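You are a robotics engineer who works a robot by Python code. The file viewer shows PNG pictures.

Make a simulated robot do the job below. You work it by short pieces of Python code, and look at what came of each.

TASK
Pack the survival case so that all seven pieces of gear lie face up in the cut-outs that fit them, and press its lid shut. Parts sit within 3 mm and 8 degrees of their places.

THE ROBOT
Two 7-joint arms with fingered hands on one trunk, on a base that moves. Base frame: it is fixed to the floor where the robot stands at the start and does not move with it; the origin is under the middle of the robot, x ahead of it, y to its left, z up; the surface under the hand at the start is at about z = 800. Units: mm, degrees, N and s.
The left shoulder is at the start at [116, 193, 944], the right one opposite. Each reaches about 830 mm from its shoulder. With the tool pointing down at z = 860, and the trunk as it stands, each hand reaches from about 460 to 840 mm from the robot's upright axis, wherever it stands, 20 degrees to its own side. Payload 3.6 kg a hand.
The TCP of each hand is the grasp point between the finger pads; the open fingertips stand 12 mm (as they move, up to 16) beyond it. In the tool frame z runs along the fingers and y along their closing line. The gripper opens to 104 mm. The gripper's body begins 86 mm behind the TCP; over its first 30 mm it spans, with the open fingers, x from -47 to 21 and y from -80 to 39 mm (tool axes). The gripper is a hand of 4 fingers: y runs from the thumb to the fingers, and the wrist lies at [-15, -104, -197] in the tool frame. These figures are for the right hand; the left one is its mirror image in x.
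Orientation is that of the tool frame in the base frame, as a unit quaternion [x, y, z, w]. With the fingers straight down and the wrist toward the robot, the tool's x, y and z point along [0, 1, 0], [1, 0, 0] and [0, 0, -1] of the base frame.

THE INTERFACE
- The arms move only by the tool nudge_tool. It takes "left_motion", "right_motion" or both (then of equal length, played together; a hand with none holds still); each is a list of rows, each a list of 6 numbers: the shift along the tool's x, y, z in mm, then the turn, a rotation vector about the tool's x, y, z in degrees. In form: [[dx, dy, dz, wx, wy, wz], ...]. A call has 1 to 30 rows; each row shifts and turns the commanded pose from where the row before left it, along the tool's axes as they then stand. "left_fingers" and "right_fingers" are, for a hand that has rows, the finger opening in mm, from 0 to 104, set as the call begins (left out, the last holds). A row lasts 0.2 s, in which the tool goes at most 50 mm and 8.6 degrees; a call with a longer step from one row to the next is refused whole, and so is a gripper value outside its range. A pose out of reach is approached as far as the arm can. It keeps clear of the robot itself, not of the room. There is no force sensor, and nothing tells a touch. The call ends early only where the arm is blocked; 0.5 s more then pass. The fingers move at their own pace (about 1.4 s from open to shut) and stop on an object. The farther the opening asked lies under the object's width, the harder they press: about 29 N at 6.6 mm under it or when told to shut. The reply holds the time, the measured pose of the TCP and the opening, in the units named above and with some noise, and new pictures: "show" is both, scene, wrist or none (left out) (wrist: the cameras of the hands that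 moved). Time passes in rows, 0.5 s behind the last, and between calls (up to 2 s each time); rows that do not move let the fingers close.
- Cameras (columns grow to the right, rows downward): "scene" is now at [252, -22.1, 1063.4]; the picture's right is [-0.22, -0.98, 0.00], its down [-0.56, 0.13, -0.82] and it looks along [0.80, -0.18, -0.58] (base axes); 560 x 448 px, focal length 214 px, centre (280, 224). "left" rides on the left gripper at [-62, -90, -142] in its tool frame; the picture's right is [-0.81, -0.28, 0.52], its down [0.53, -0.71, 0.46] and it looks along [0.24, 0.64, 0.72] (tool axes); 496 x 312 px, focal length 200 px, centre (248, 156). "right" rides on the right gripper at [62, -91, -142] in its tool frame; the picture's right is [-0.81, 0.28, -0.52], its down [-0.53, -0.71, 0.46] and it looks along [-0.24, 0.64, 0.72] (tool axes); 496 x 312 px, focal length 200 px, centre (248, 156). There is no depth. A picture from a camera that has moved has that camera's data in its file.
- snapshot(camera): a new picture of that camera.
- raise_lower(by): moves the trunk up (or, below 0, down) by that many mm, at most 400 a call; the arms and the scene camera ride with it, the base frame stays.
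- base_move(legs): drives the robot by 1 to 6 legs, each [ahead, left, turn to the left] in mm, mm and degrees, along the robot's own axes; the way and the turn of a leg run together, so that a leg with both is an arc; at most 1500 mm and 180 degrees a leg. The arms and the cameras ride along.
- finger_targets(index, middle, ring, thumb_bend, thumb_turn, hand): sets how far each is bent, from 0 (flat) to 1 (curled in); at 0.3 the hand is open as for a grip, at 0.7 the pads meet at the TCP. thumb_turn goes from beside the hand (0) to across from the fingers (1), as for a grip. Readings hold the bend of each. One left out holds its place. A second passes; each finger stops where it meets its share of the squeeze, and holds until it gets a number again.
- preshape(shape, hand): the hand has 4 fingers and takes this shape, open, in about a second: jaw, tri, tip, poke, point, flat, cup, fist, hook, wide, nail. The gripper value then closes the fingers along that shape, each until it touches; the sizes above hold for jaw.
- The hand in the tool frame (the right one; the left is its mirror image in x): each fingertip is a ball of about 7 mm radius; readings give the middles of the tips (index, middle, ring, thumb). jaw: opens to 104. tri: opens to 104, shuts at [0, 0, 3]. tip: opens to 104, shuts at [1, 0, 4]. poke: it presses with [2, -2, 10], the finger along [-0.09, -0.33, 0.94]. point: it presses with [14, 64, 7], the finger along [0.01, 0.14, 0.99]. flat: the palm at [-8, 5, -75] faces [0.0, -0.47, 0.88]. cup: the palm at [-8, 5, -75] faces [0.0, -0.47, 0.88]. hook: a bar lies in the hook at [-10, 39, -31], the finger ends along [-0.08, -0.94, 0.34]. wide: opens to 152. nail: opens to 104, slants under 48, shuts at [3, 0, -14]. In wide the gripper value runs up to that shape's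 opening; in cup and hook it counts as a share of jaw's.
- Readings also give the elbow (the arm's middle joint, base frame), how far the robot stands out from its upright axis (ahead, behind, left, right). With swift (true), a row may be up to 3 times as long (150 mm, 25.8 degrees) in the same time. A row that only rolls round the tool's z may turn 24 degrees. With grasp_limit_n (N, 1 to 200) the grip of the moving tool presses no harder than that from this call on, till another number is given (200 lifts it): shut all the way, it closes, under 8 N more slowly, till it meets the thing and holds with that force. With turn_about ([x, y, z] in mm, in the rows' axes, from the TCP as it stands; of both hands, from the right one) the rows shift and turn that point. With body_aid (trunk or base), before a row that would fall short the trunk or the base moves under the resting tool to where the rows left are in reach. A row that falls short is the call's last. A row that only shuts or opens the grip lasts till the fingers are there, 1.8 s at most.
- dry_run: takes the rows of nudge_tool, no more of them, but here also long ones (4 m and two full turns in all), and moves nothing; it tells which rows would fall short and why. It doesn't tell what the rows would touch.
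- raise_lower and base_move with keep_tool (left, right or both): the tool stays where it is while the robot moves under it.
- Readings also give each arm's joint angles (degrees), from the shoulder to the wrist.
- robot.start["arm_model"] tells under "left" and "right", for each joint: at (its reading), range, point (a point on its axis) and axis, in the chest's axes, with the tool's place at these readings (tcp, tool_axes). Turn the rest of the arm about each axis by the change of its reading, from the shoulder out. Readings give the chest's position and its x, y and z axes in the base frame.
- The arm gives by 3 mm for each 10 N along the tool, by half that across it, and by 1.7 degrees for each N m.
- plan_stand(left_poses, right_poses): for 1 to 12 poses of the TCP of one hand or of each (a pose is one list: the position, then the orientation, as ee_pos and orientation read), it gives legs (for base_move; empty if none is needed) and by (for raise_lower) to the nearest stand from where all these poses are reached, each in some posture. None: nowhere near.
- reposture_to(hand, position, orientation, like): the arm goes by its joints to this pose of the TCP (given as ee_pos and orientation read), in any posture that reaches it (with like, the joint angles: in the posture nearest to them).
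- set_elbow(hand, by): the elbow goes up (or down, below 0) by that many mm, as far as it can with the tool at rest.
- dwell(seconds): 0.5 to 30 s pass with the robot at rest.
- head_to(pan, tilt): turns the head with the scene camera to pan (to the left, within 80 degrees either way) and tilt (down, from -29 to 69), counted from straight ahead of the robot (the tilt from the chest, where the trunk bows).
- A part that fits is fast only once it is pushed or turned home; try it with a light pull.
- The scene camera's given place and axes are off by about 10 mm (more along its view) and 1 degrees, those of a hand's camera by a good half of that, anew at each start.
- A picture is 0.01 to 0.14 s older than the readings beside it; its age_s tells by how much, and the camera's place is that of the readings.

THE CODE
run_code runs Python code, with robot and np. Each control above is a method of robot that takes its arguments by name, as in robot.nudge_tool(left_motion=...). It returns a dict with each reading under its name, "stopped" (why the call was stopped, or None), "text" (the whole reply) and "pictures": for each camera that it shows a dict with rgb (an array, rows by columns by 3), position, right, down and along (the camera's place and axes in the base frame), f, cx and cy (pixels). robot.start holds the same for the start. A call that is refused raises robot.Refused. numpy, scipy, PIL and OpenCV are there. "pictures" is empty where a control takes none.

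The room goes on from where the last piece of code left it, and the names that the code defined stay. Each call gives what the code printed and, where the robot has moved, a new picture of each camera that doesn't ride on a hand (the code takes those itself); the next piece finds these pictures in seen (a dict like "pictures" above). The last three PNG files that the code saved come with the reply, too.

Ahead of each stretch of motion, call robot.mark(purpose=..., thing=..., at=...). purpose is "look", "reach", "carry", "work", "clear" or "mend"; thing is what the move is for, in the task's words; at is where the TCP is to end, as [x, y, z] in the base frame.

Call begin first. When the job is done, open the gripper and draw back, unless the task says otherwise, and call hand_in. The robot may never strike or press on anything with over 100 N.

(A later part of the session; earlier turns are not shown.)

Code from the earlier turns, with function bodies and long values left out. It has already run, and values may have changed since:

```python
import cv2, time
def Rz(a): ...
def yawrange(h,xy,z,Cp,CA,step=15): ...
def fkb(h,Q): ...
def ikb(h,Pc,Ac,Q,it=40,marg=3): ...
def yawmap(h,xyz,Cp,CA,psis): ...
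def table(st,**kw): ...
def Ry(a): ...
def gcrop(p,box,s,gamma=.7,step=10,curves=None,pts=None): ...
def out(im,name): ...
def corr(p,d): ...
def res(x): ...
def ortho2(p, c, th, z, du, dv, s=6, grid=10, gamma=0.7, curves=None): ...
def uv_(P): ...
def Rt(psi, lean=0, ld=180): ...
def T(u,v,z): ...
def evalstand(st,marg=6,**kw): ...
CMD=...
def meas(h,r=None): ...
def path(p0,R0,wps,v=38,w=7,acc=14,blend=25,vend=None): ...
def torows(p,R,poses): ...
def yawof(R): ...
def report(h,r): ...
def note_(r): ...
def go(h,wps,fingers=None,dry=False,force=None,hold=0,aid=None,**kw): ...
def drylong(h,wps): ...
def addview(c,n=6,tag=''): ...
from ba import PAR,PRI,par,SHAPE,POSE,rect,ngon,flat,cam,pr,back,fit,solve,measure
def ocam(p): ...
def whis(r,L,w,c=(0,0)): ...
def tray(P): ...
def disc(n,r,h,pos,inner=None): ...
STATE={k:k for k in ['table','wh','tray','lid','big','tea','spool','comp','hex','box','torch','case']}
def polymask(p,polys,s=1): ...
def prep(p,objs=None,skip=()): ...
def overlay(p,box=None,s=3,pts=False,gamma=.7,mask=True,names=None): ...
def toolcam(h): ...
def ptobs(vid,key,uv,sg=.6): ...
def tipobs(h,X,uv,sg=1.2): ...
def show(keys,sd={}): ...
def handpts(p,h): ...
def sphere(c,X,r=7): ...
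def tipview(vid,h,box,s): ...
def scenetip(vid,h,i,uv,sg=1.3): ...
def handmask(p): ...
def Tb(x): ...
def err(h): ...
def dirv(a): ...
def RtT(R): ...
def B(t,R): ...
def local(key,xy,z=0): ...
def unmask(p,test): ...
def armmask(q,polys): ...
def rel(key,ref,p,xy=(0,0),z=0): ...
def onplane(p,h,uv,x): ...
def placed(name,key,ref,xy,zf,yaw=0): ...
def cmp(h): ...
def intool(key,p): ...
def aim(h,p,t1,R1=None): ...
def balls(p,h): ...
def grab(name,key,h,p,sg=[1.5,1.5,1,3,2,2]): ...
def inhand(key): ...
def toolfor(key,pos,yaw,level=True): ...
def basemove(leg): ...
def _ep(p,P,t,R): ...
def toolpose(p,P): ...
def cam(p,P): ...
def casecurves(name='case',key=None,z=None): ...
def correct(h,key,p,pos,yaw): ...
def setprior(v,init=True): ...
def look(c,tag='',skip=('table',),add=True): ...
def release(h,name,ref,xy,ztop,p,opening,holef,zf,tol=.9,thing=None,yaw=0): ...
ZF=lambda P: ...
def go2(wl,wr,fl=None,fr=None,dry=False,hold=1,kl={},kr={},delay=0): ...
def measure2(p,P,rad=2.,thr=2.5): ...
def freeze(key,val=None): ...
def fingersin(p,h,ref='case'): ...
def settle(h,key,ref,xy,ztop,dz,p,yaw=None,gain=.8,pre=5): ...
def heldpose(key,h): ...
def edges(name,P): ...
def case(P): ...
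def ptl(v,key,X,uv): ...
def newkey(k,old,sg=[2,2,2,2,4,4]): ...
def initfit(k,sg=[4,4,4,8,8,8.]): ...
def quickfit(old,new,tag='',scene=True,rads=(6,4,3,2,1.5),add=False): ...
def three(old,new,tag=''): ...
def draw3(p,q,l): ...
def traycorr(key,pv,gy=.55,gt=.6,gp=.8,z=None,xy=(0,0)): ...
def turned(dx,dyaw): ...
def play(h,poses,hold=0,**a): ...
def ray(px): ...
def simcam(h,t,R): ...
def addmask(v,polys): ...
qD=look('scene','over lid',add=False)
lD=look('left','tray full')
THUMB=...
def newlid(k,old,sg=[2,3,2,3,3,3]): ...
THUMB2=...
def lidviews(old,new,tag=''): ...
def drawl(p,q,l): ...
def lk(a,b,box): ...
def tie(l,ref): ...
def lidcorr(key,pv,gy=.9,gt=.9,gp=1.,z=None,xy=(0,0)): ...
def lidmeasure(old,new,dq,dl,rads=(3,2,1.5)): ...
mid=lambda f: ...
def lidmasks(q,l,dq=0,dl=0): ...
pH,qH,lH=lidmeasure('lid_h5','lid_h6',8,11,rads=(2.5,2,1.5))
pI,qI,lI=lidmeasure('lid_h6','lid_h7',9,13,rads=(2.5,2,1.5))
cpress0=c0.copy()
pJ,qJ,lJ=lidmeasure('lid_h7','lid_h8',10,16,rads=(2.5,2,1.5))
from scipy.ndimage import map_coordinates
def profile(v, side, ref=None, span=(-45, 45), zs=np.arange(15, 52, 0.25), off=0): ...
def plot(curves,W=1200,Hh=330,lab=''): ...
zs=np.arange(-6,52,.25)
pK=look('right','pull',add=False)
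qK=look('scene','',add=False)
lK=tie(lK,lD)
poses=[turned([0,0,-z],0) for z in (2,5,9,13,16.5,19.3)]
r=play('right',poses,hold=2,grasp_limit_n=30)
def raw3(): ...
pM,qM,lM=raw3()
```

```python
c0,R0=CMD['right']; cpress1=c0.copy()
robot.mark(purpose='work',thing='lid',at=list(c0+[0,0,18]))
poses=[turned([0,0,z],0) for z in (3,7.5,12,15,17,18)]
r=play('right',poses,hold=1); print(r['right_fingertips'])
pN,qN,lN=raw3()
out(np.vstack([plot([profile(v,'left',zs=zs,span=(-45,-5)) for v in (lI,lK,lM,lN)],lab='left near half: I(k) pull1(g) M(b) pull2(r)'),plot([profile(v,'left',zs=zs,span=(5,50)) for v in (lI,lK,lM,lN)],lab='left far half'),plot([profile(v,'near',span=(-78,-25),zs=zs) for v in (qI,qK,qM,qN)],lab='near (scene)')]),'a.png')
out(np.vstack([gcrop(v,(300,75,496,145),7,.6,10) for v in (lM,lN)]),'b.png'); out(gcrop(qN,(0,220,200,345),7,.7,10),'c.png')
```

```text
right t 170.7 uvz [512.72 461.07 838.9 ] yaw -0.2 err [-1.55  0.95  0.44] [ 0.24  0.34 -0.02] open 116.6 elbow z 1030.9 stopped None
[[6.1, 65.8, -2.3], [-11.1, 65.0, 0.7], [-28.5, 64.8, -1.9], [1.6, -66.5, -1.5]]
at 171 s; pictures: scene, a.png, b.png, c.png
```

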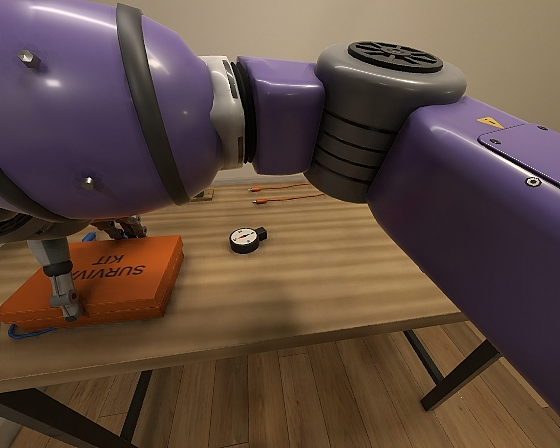

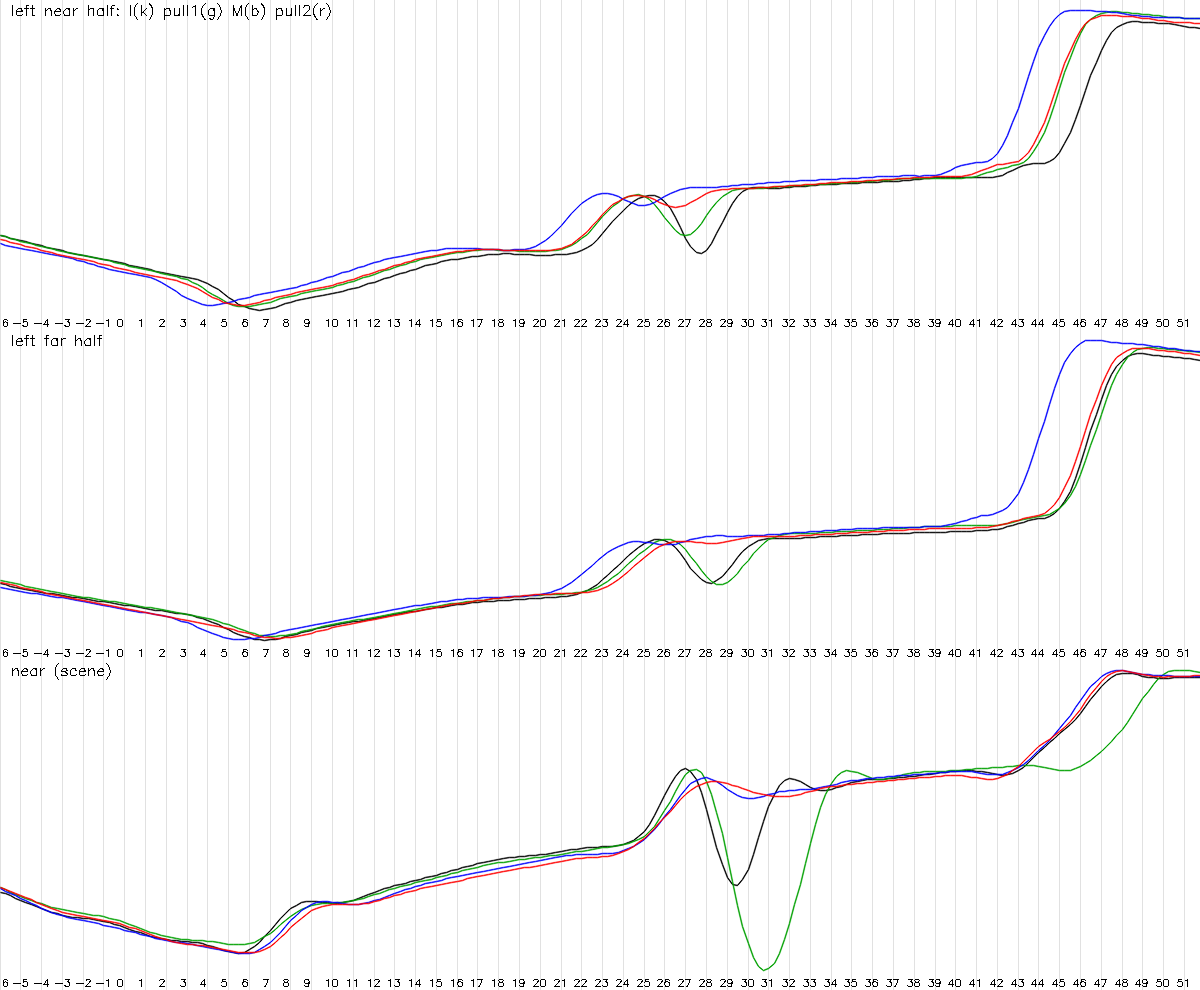

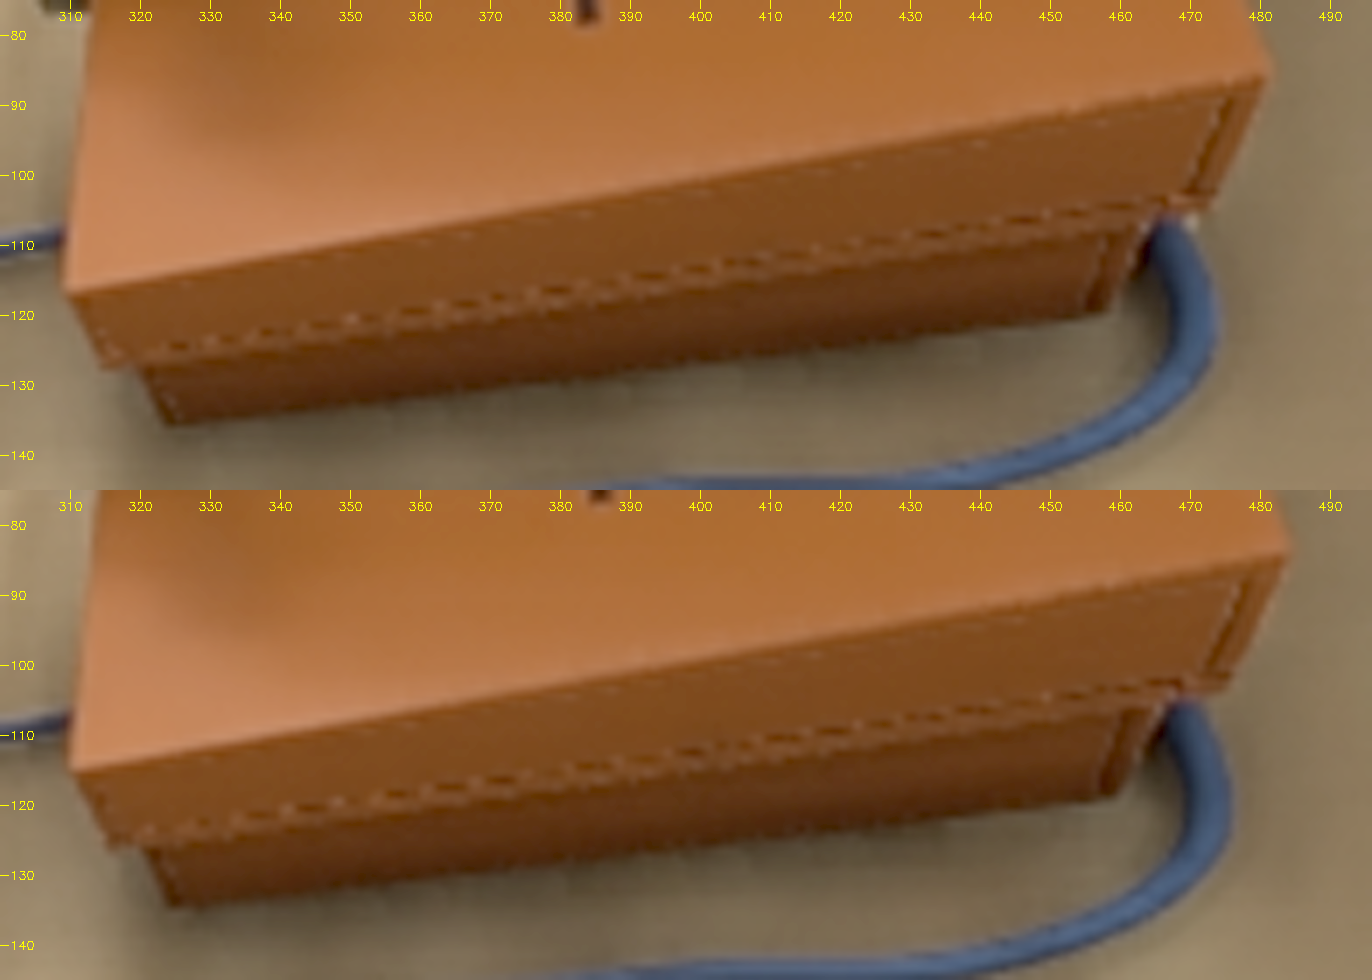

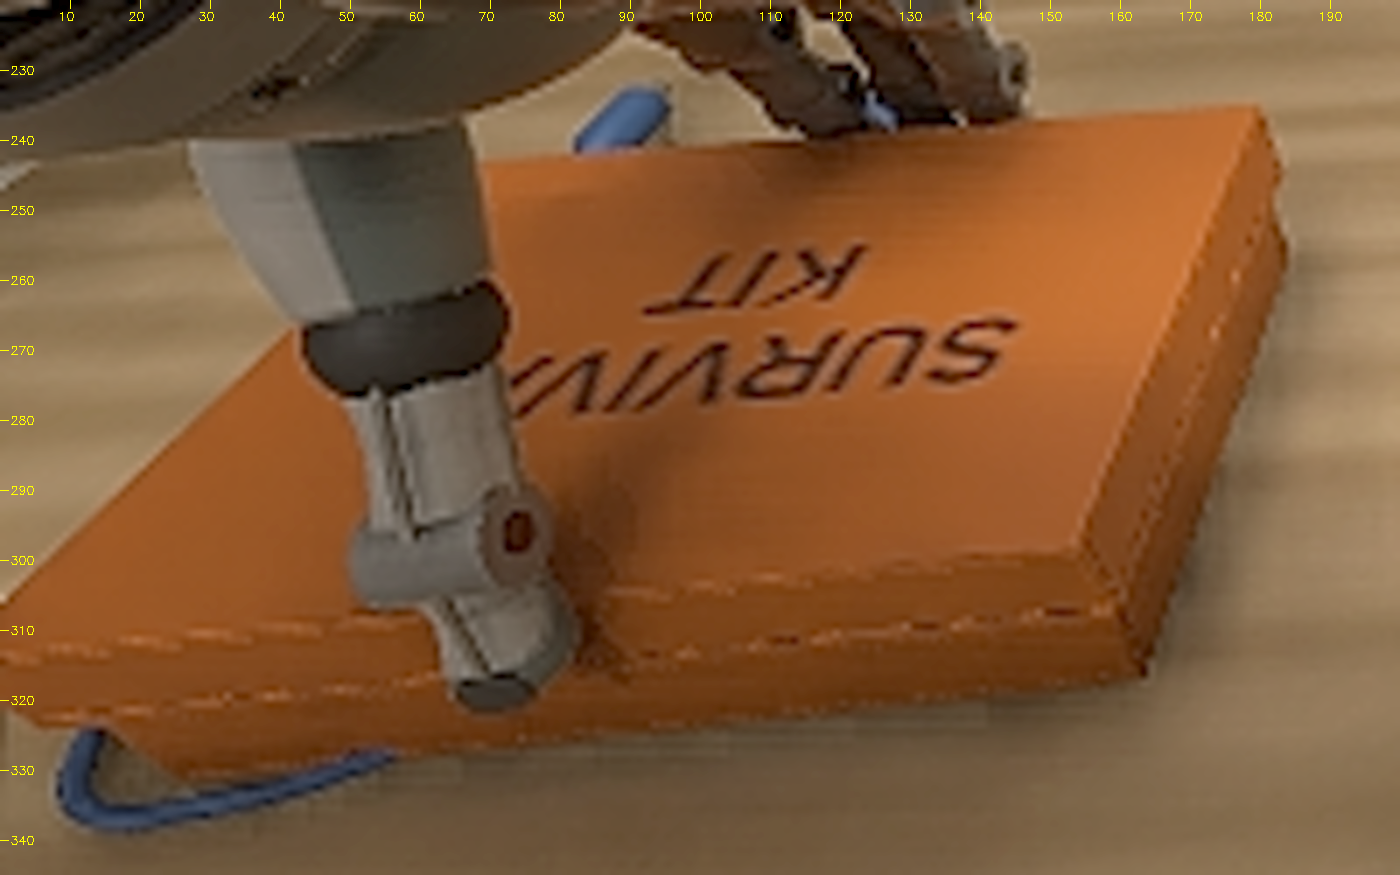

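```python
c0,R0=CMD['right']
end=T(530,290,935)
robot.mark(purpose='clear',thing='lid',at=list(end))
pre=[turned([0,0,-.8],0),turned([0,0,-.8],0),turned([0,0,-.3],0)]
ps=path(*pre[-1],[(c0+[0,0,55],R0),(end,Rt(4))],v=34,acc=8,vend=10,blend=25)
print(len(ps),robot.dry_run(right_motion=torows(*CMD['right'],pre+ps))['text'])
r=play('right',pre+ps,right_fingers=140); print(r['right_fingertips'])
par('case3',np.array(PAR['case2'])+[1.5,0.5,-1.0],[4,4,3]); flat('case3'); STATE['case']='case3'
placed('lid','lid_s','case',lambda P:(0,0),lambda P:P['d_fl'][1],0)
pZ=look('right','final',add=False); qZ=look('scene','final',add=False); lZ=look('left','final',add=False)
out(overlay(qZ,(0,210,210,350),s=6),'a.png'); out(overlay(lZ,(290,0,496,160),s=6),'b.png'); out(overlay(pZ,s=3),'c.png')
```

```text
11 every row is in reach
right fingertips at the last pose, as now bent (base frame): [[664.0, 69.0, 938.0], [658.0, 53.0, 935.0], [653.0, 37.0, 938.0], [535.0, 104.0, 938.0]]
right t 174.7 uvz [529.55 291.11 935.9 ] yaw 3.9 err [-0.45  1.11  0.9 ] [-0.02 -0.16 -0.09] open 140.8 elbow z 1065.9 stopped None
[[5.9, 76.1, -8.8], [-11.0, 77.0, -7.8], [-29.4, 78.4, -11.5], [-0.1, -78.0, -9.5]]
at 175 s; pictures: scene, a.png, b.png, c.png
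```

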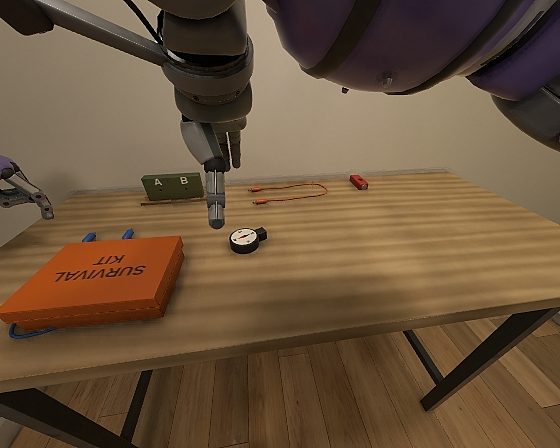

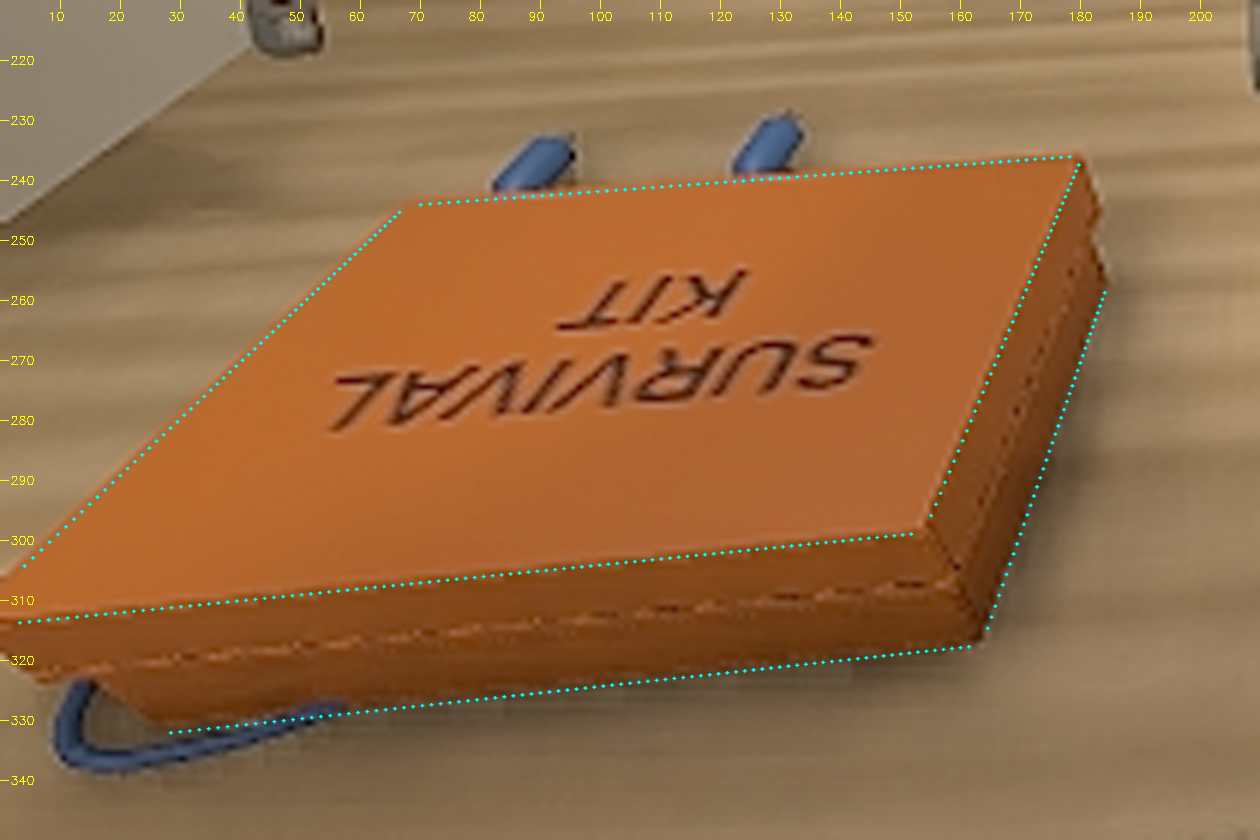

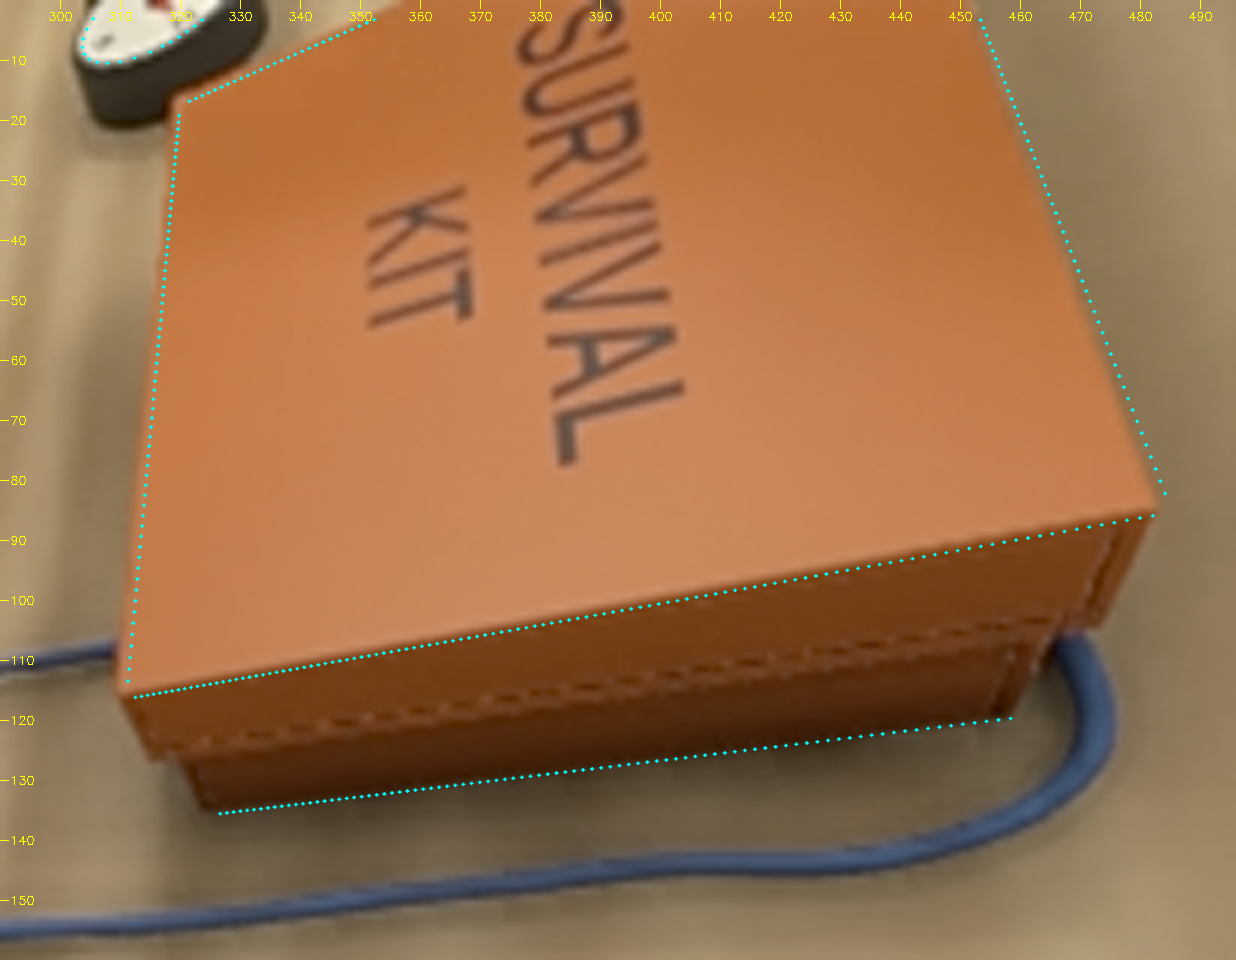

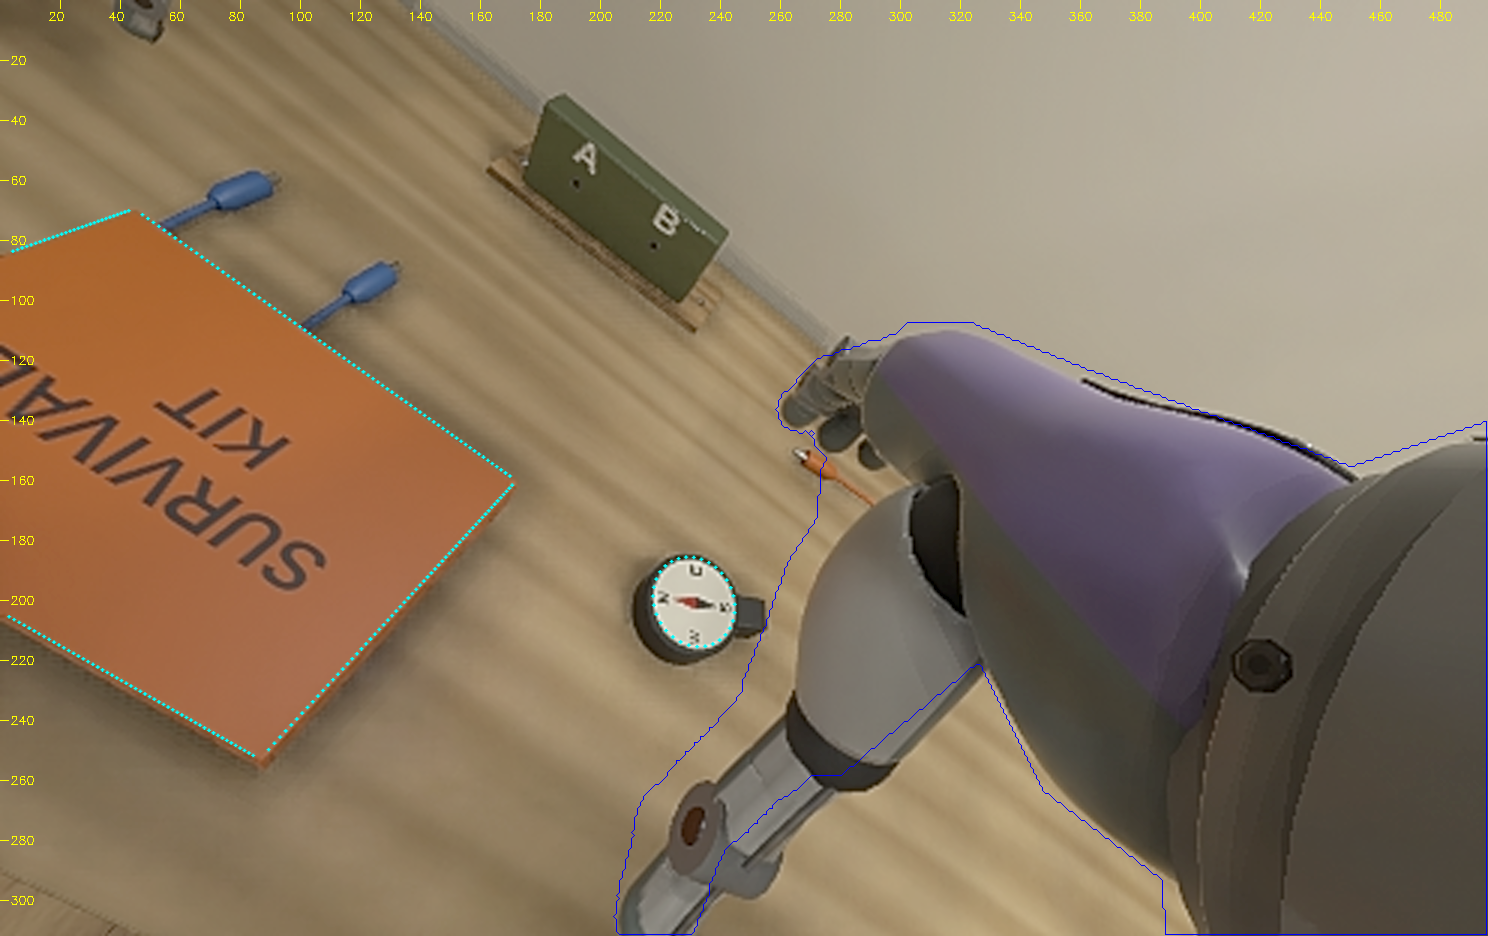

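```python
qZ['mask']=polymask(qZ,[[(0,0),(560,0),(560,160),(250,175),(232,232),(200,232),(170,120),(0,60)],[(0,150),(60,180),(60,222),(0,215)],[(0,322),(62,322),(62,345),(0,345)]]).astype(bool)
pZ['mask']=pZ['mask'].astype(bool); addmask(pZ,[THUMB])
lZ2=tie(lZ,lD)
sd=fit([pZ,qZ,lZ2],free=['case3','lid_s','v%d'%pZ['id'],'v%d'%qZ['id']],rads=(3,2,1.5)); show(['case3','case2','lid_s','big'],sd)
def prof2(v,side,span):
    old=PAR['case2'].copy(); PAR['case2'][:]=PAR['case3']
    try: return profile(v,side,zs=zs,span=span)
    finally: PAR['case2'][:]=old
out(np.vstack([plot([profile(lI,'left',zs=zs,span=(-45,45)),prof2(lZ2,'left',(-50,-5)),prof2(lZ2,'left',(5,50))],lab='left: before snap (k), final near (g), far (b)'),plot([profile(qI,'near',zs=zs,span=(-78,-25)),prof2(qZ,'near',(-80,-10)),prof2(qZ,'near',(0,70))],lab='near: before snap (k), final right (g), left (b)'),plot([profile(qI,'right',zs=zs,span=(-50,50)),prof2(qZ,'right',(-55,0)),prof2(qZ,'right',(0,55))],lab='right: before snap (k), final near (g), far (b)')]),'a.png')
```

```text
case3     [513.32 461.2   -2.07] +- [0.22 0.1  0.13]
case2     [511.71 460.55  -0.86] +- None
lid_s     [ 0.49 -0.34  0.05  0.78 -0.06 -0.02] +- [0.21 0.14 0.14 0.1  0.06 0.08]
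big       [585.55 270.06   0.  ] +- None
at 175 s; pictures: a.png
```

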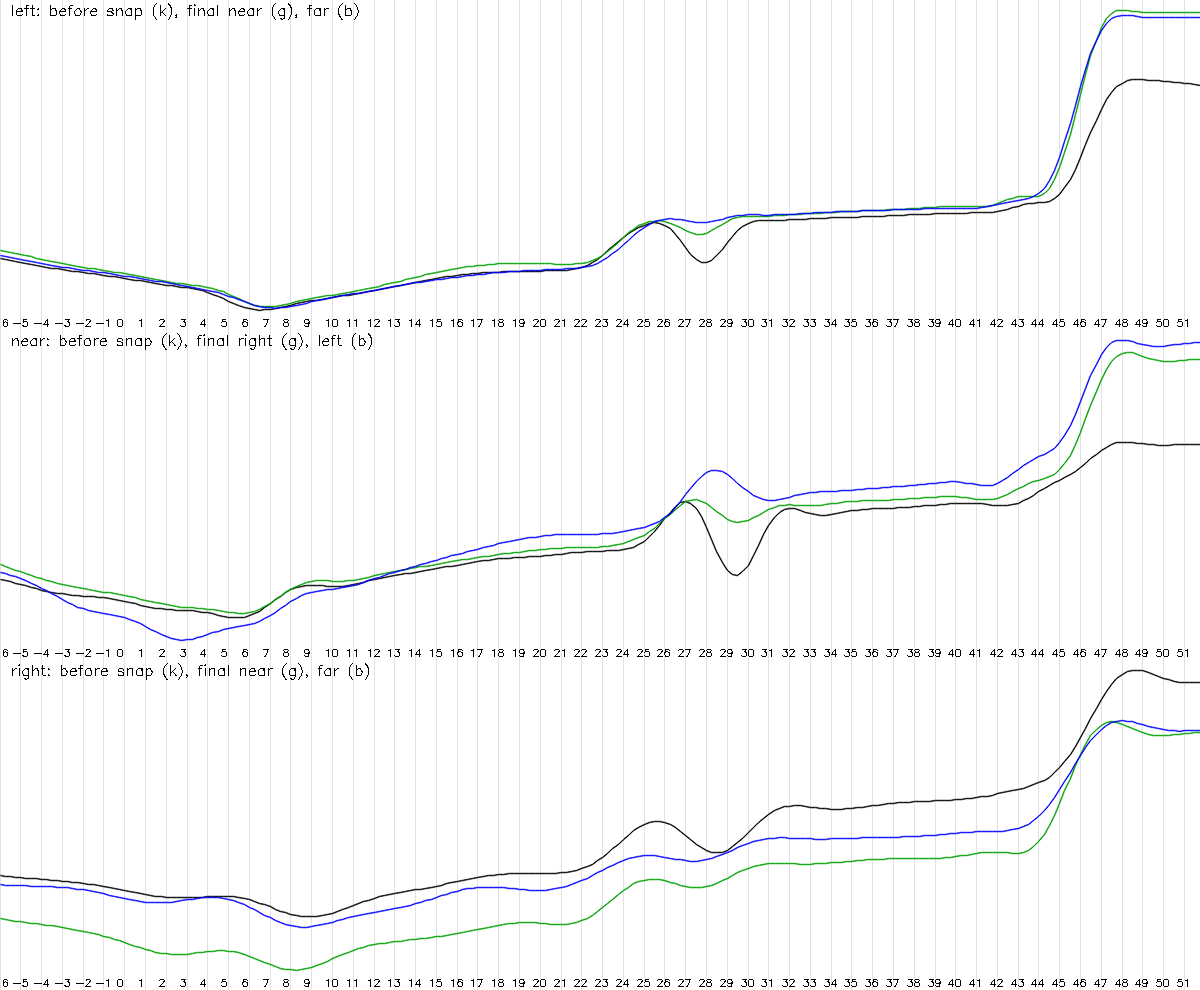

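Request:
hand_in()

```text
Handed in.
```

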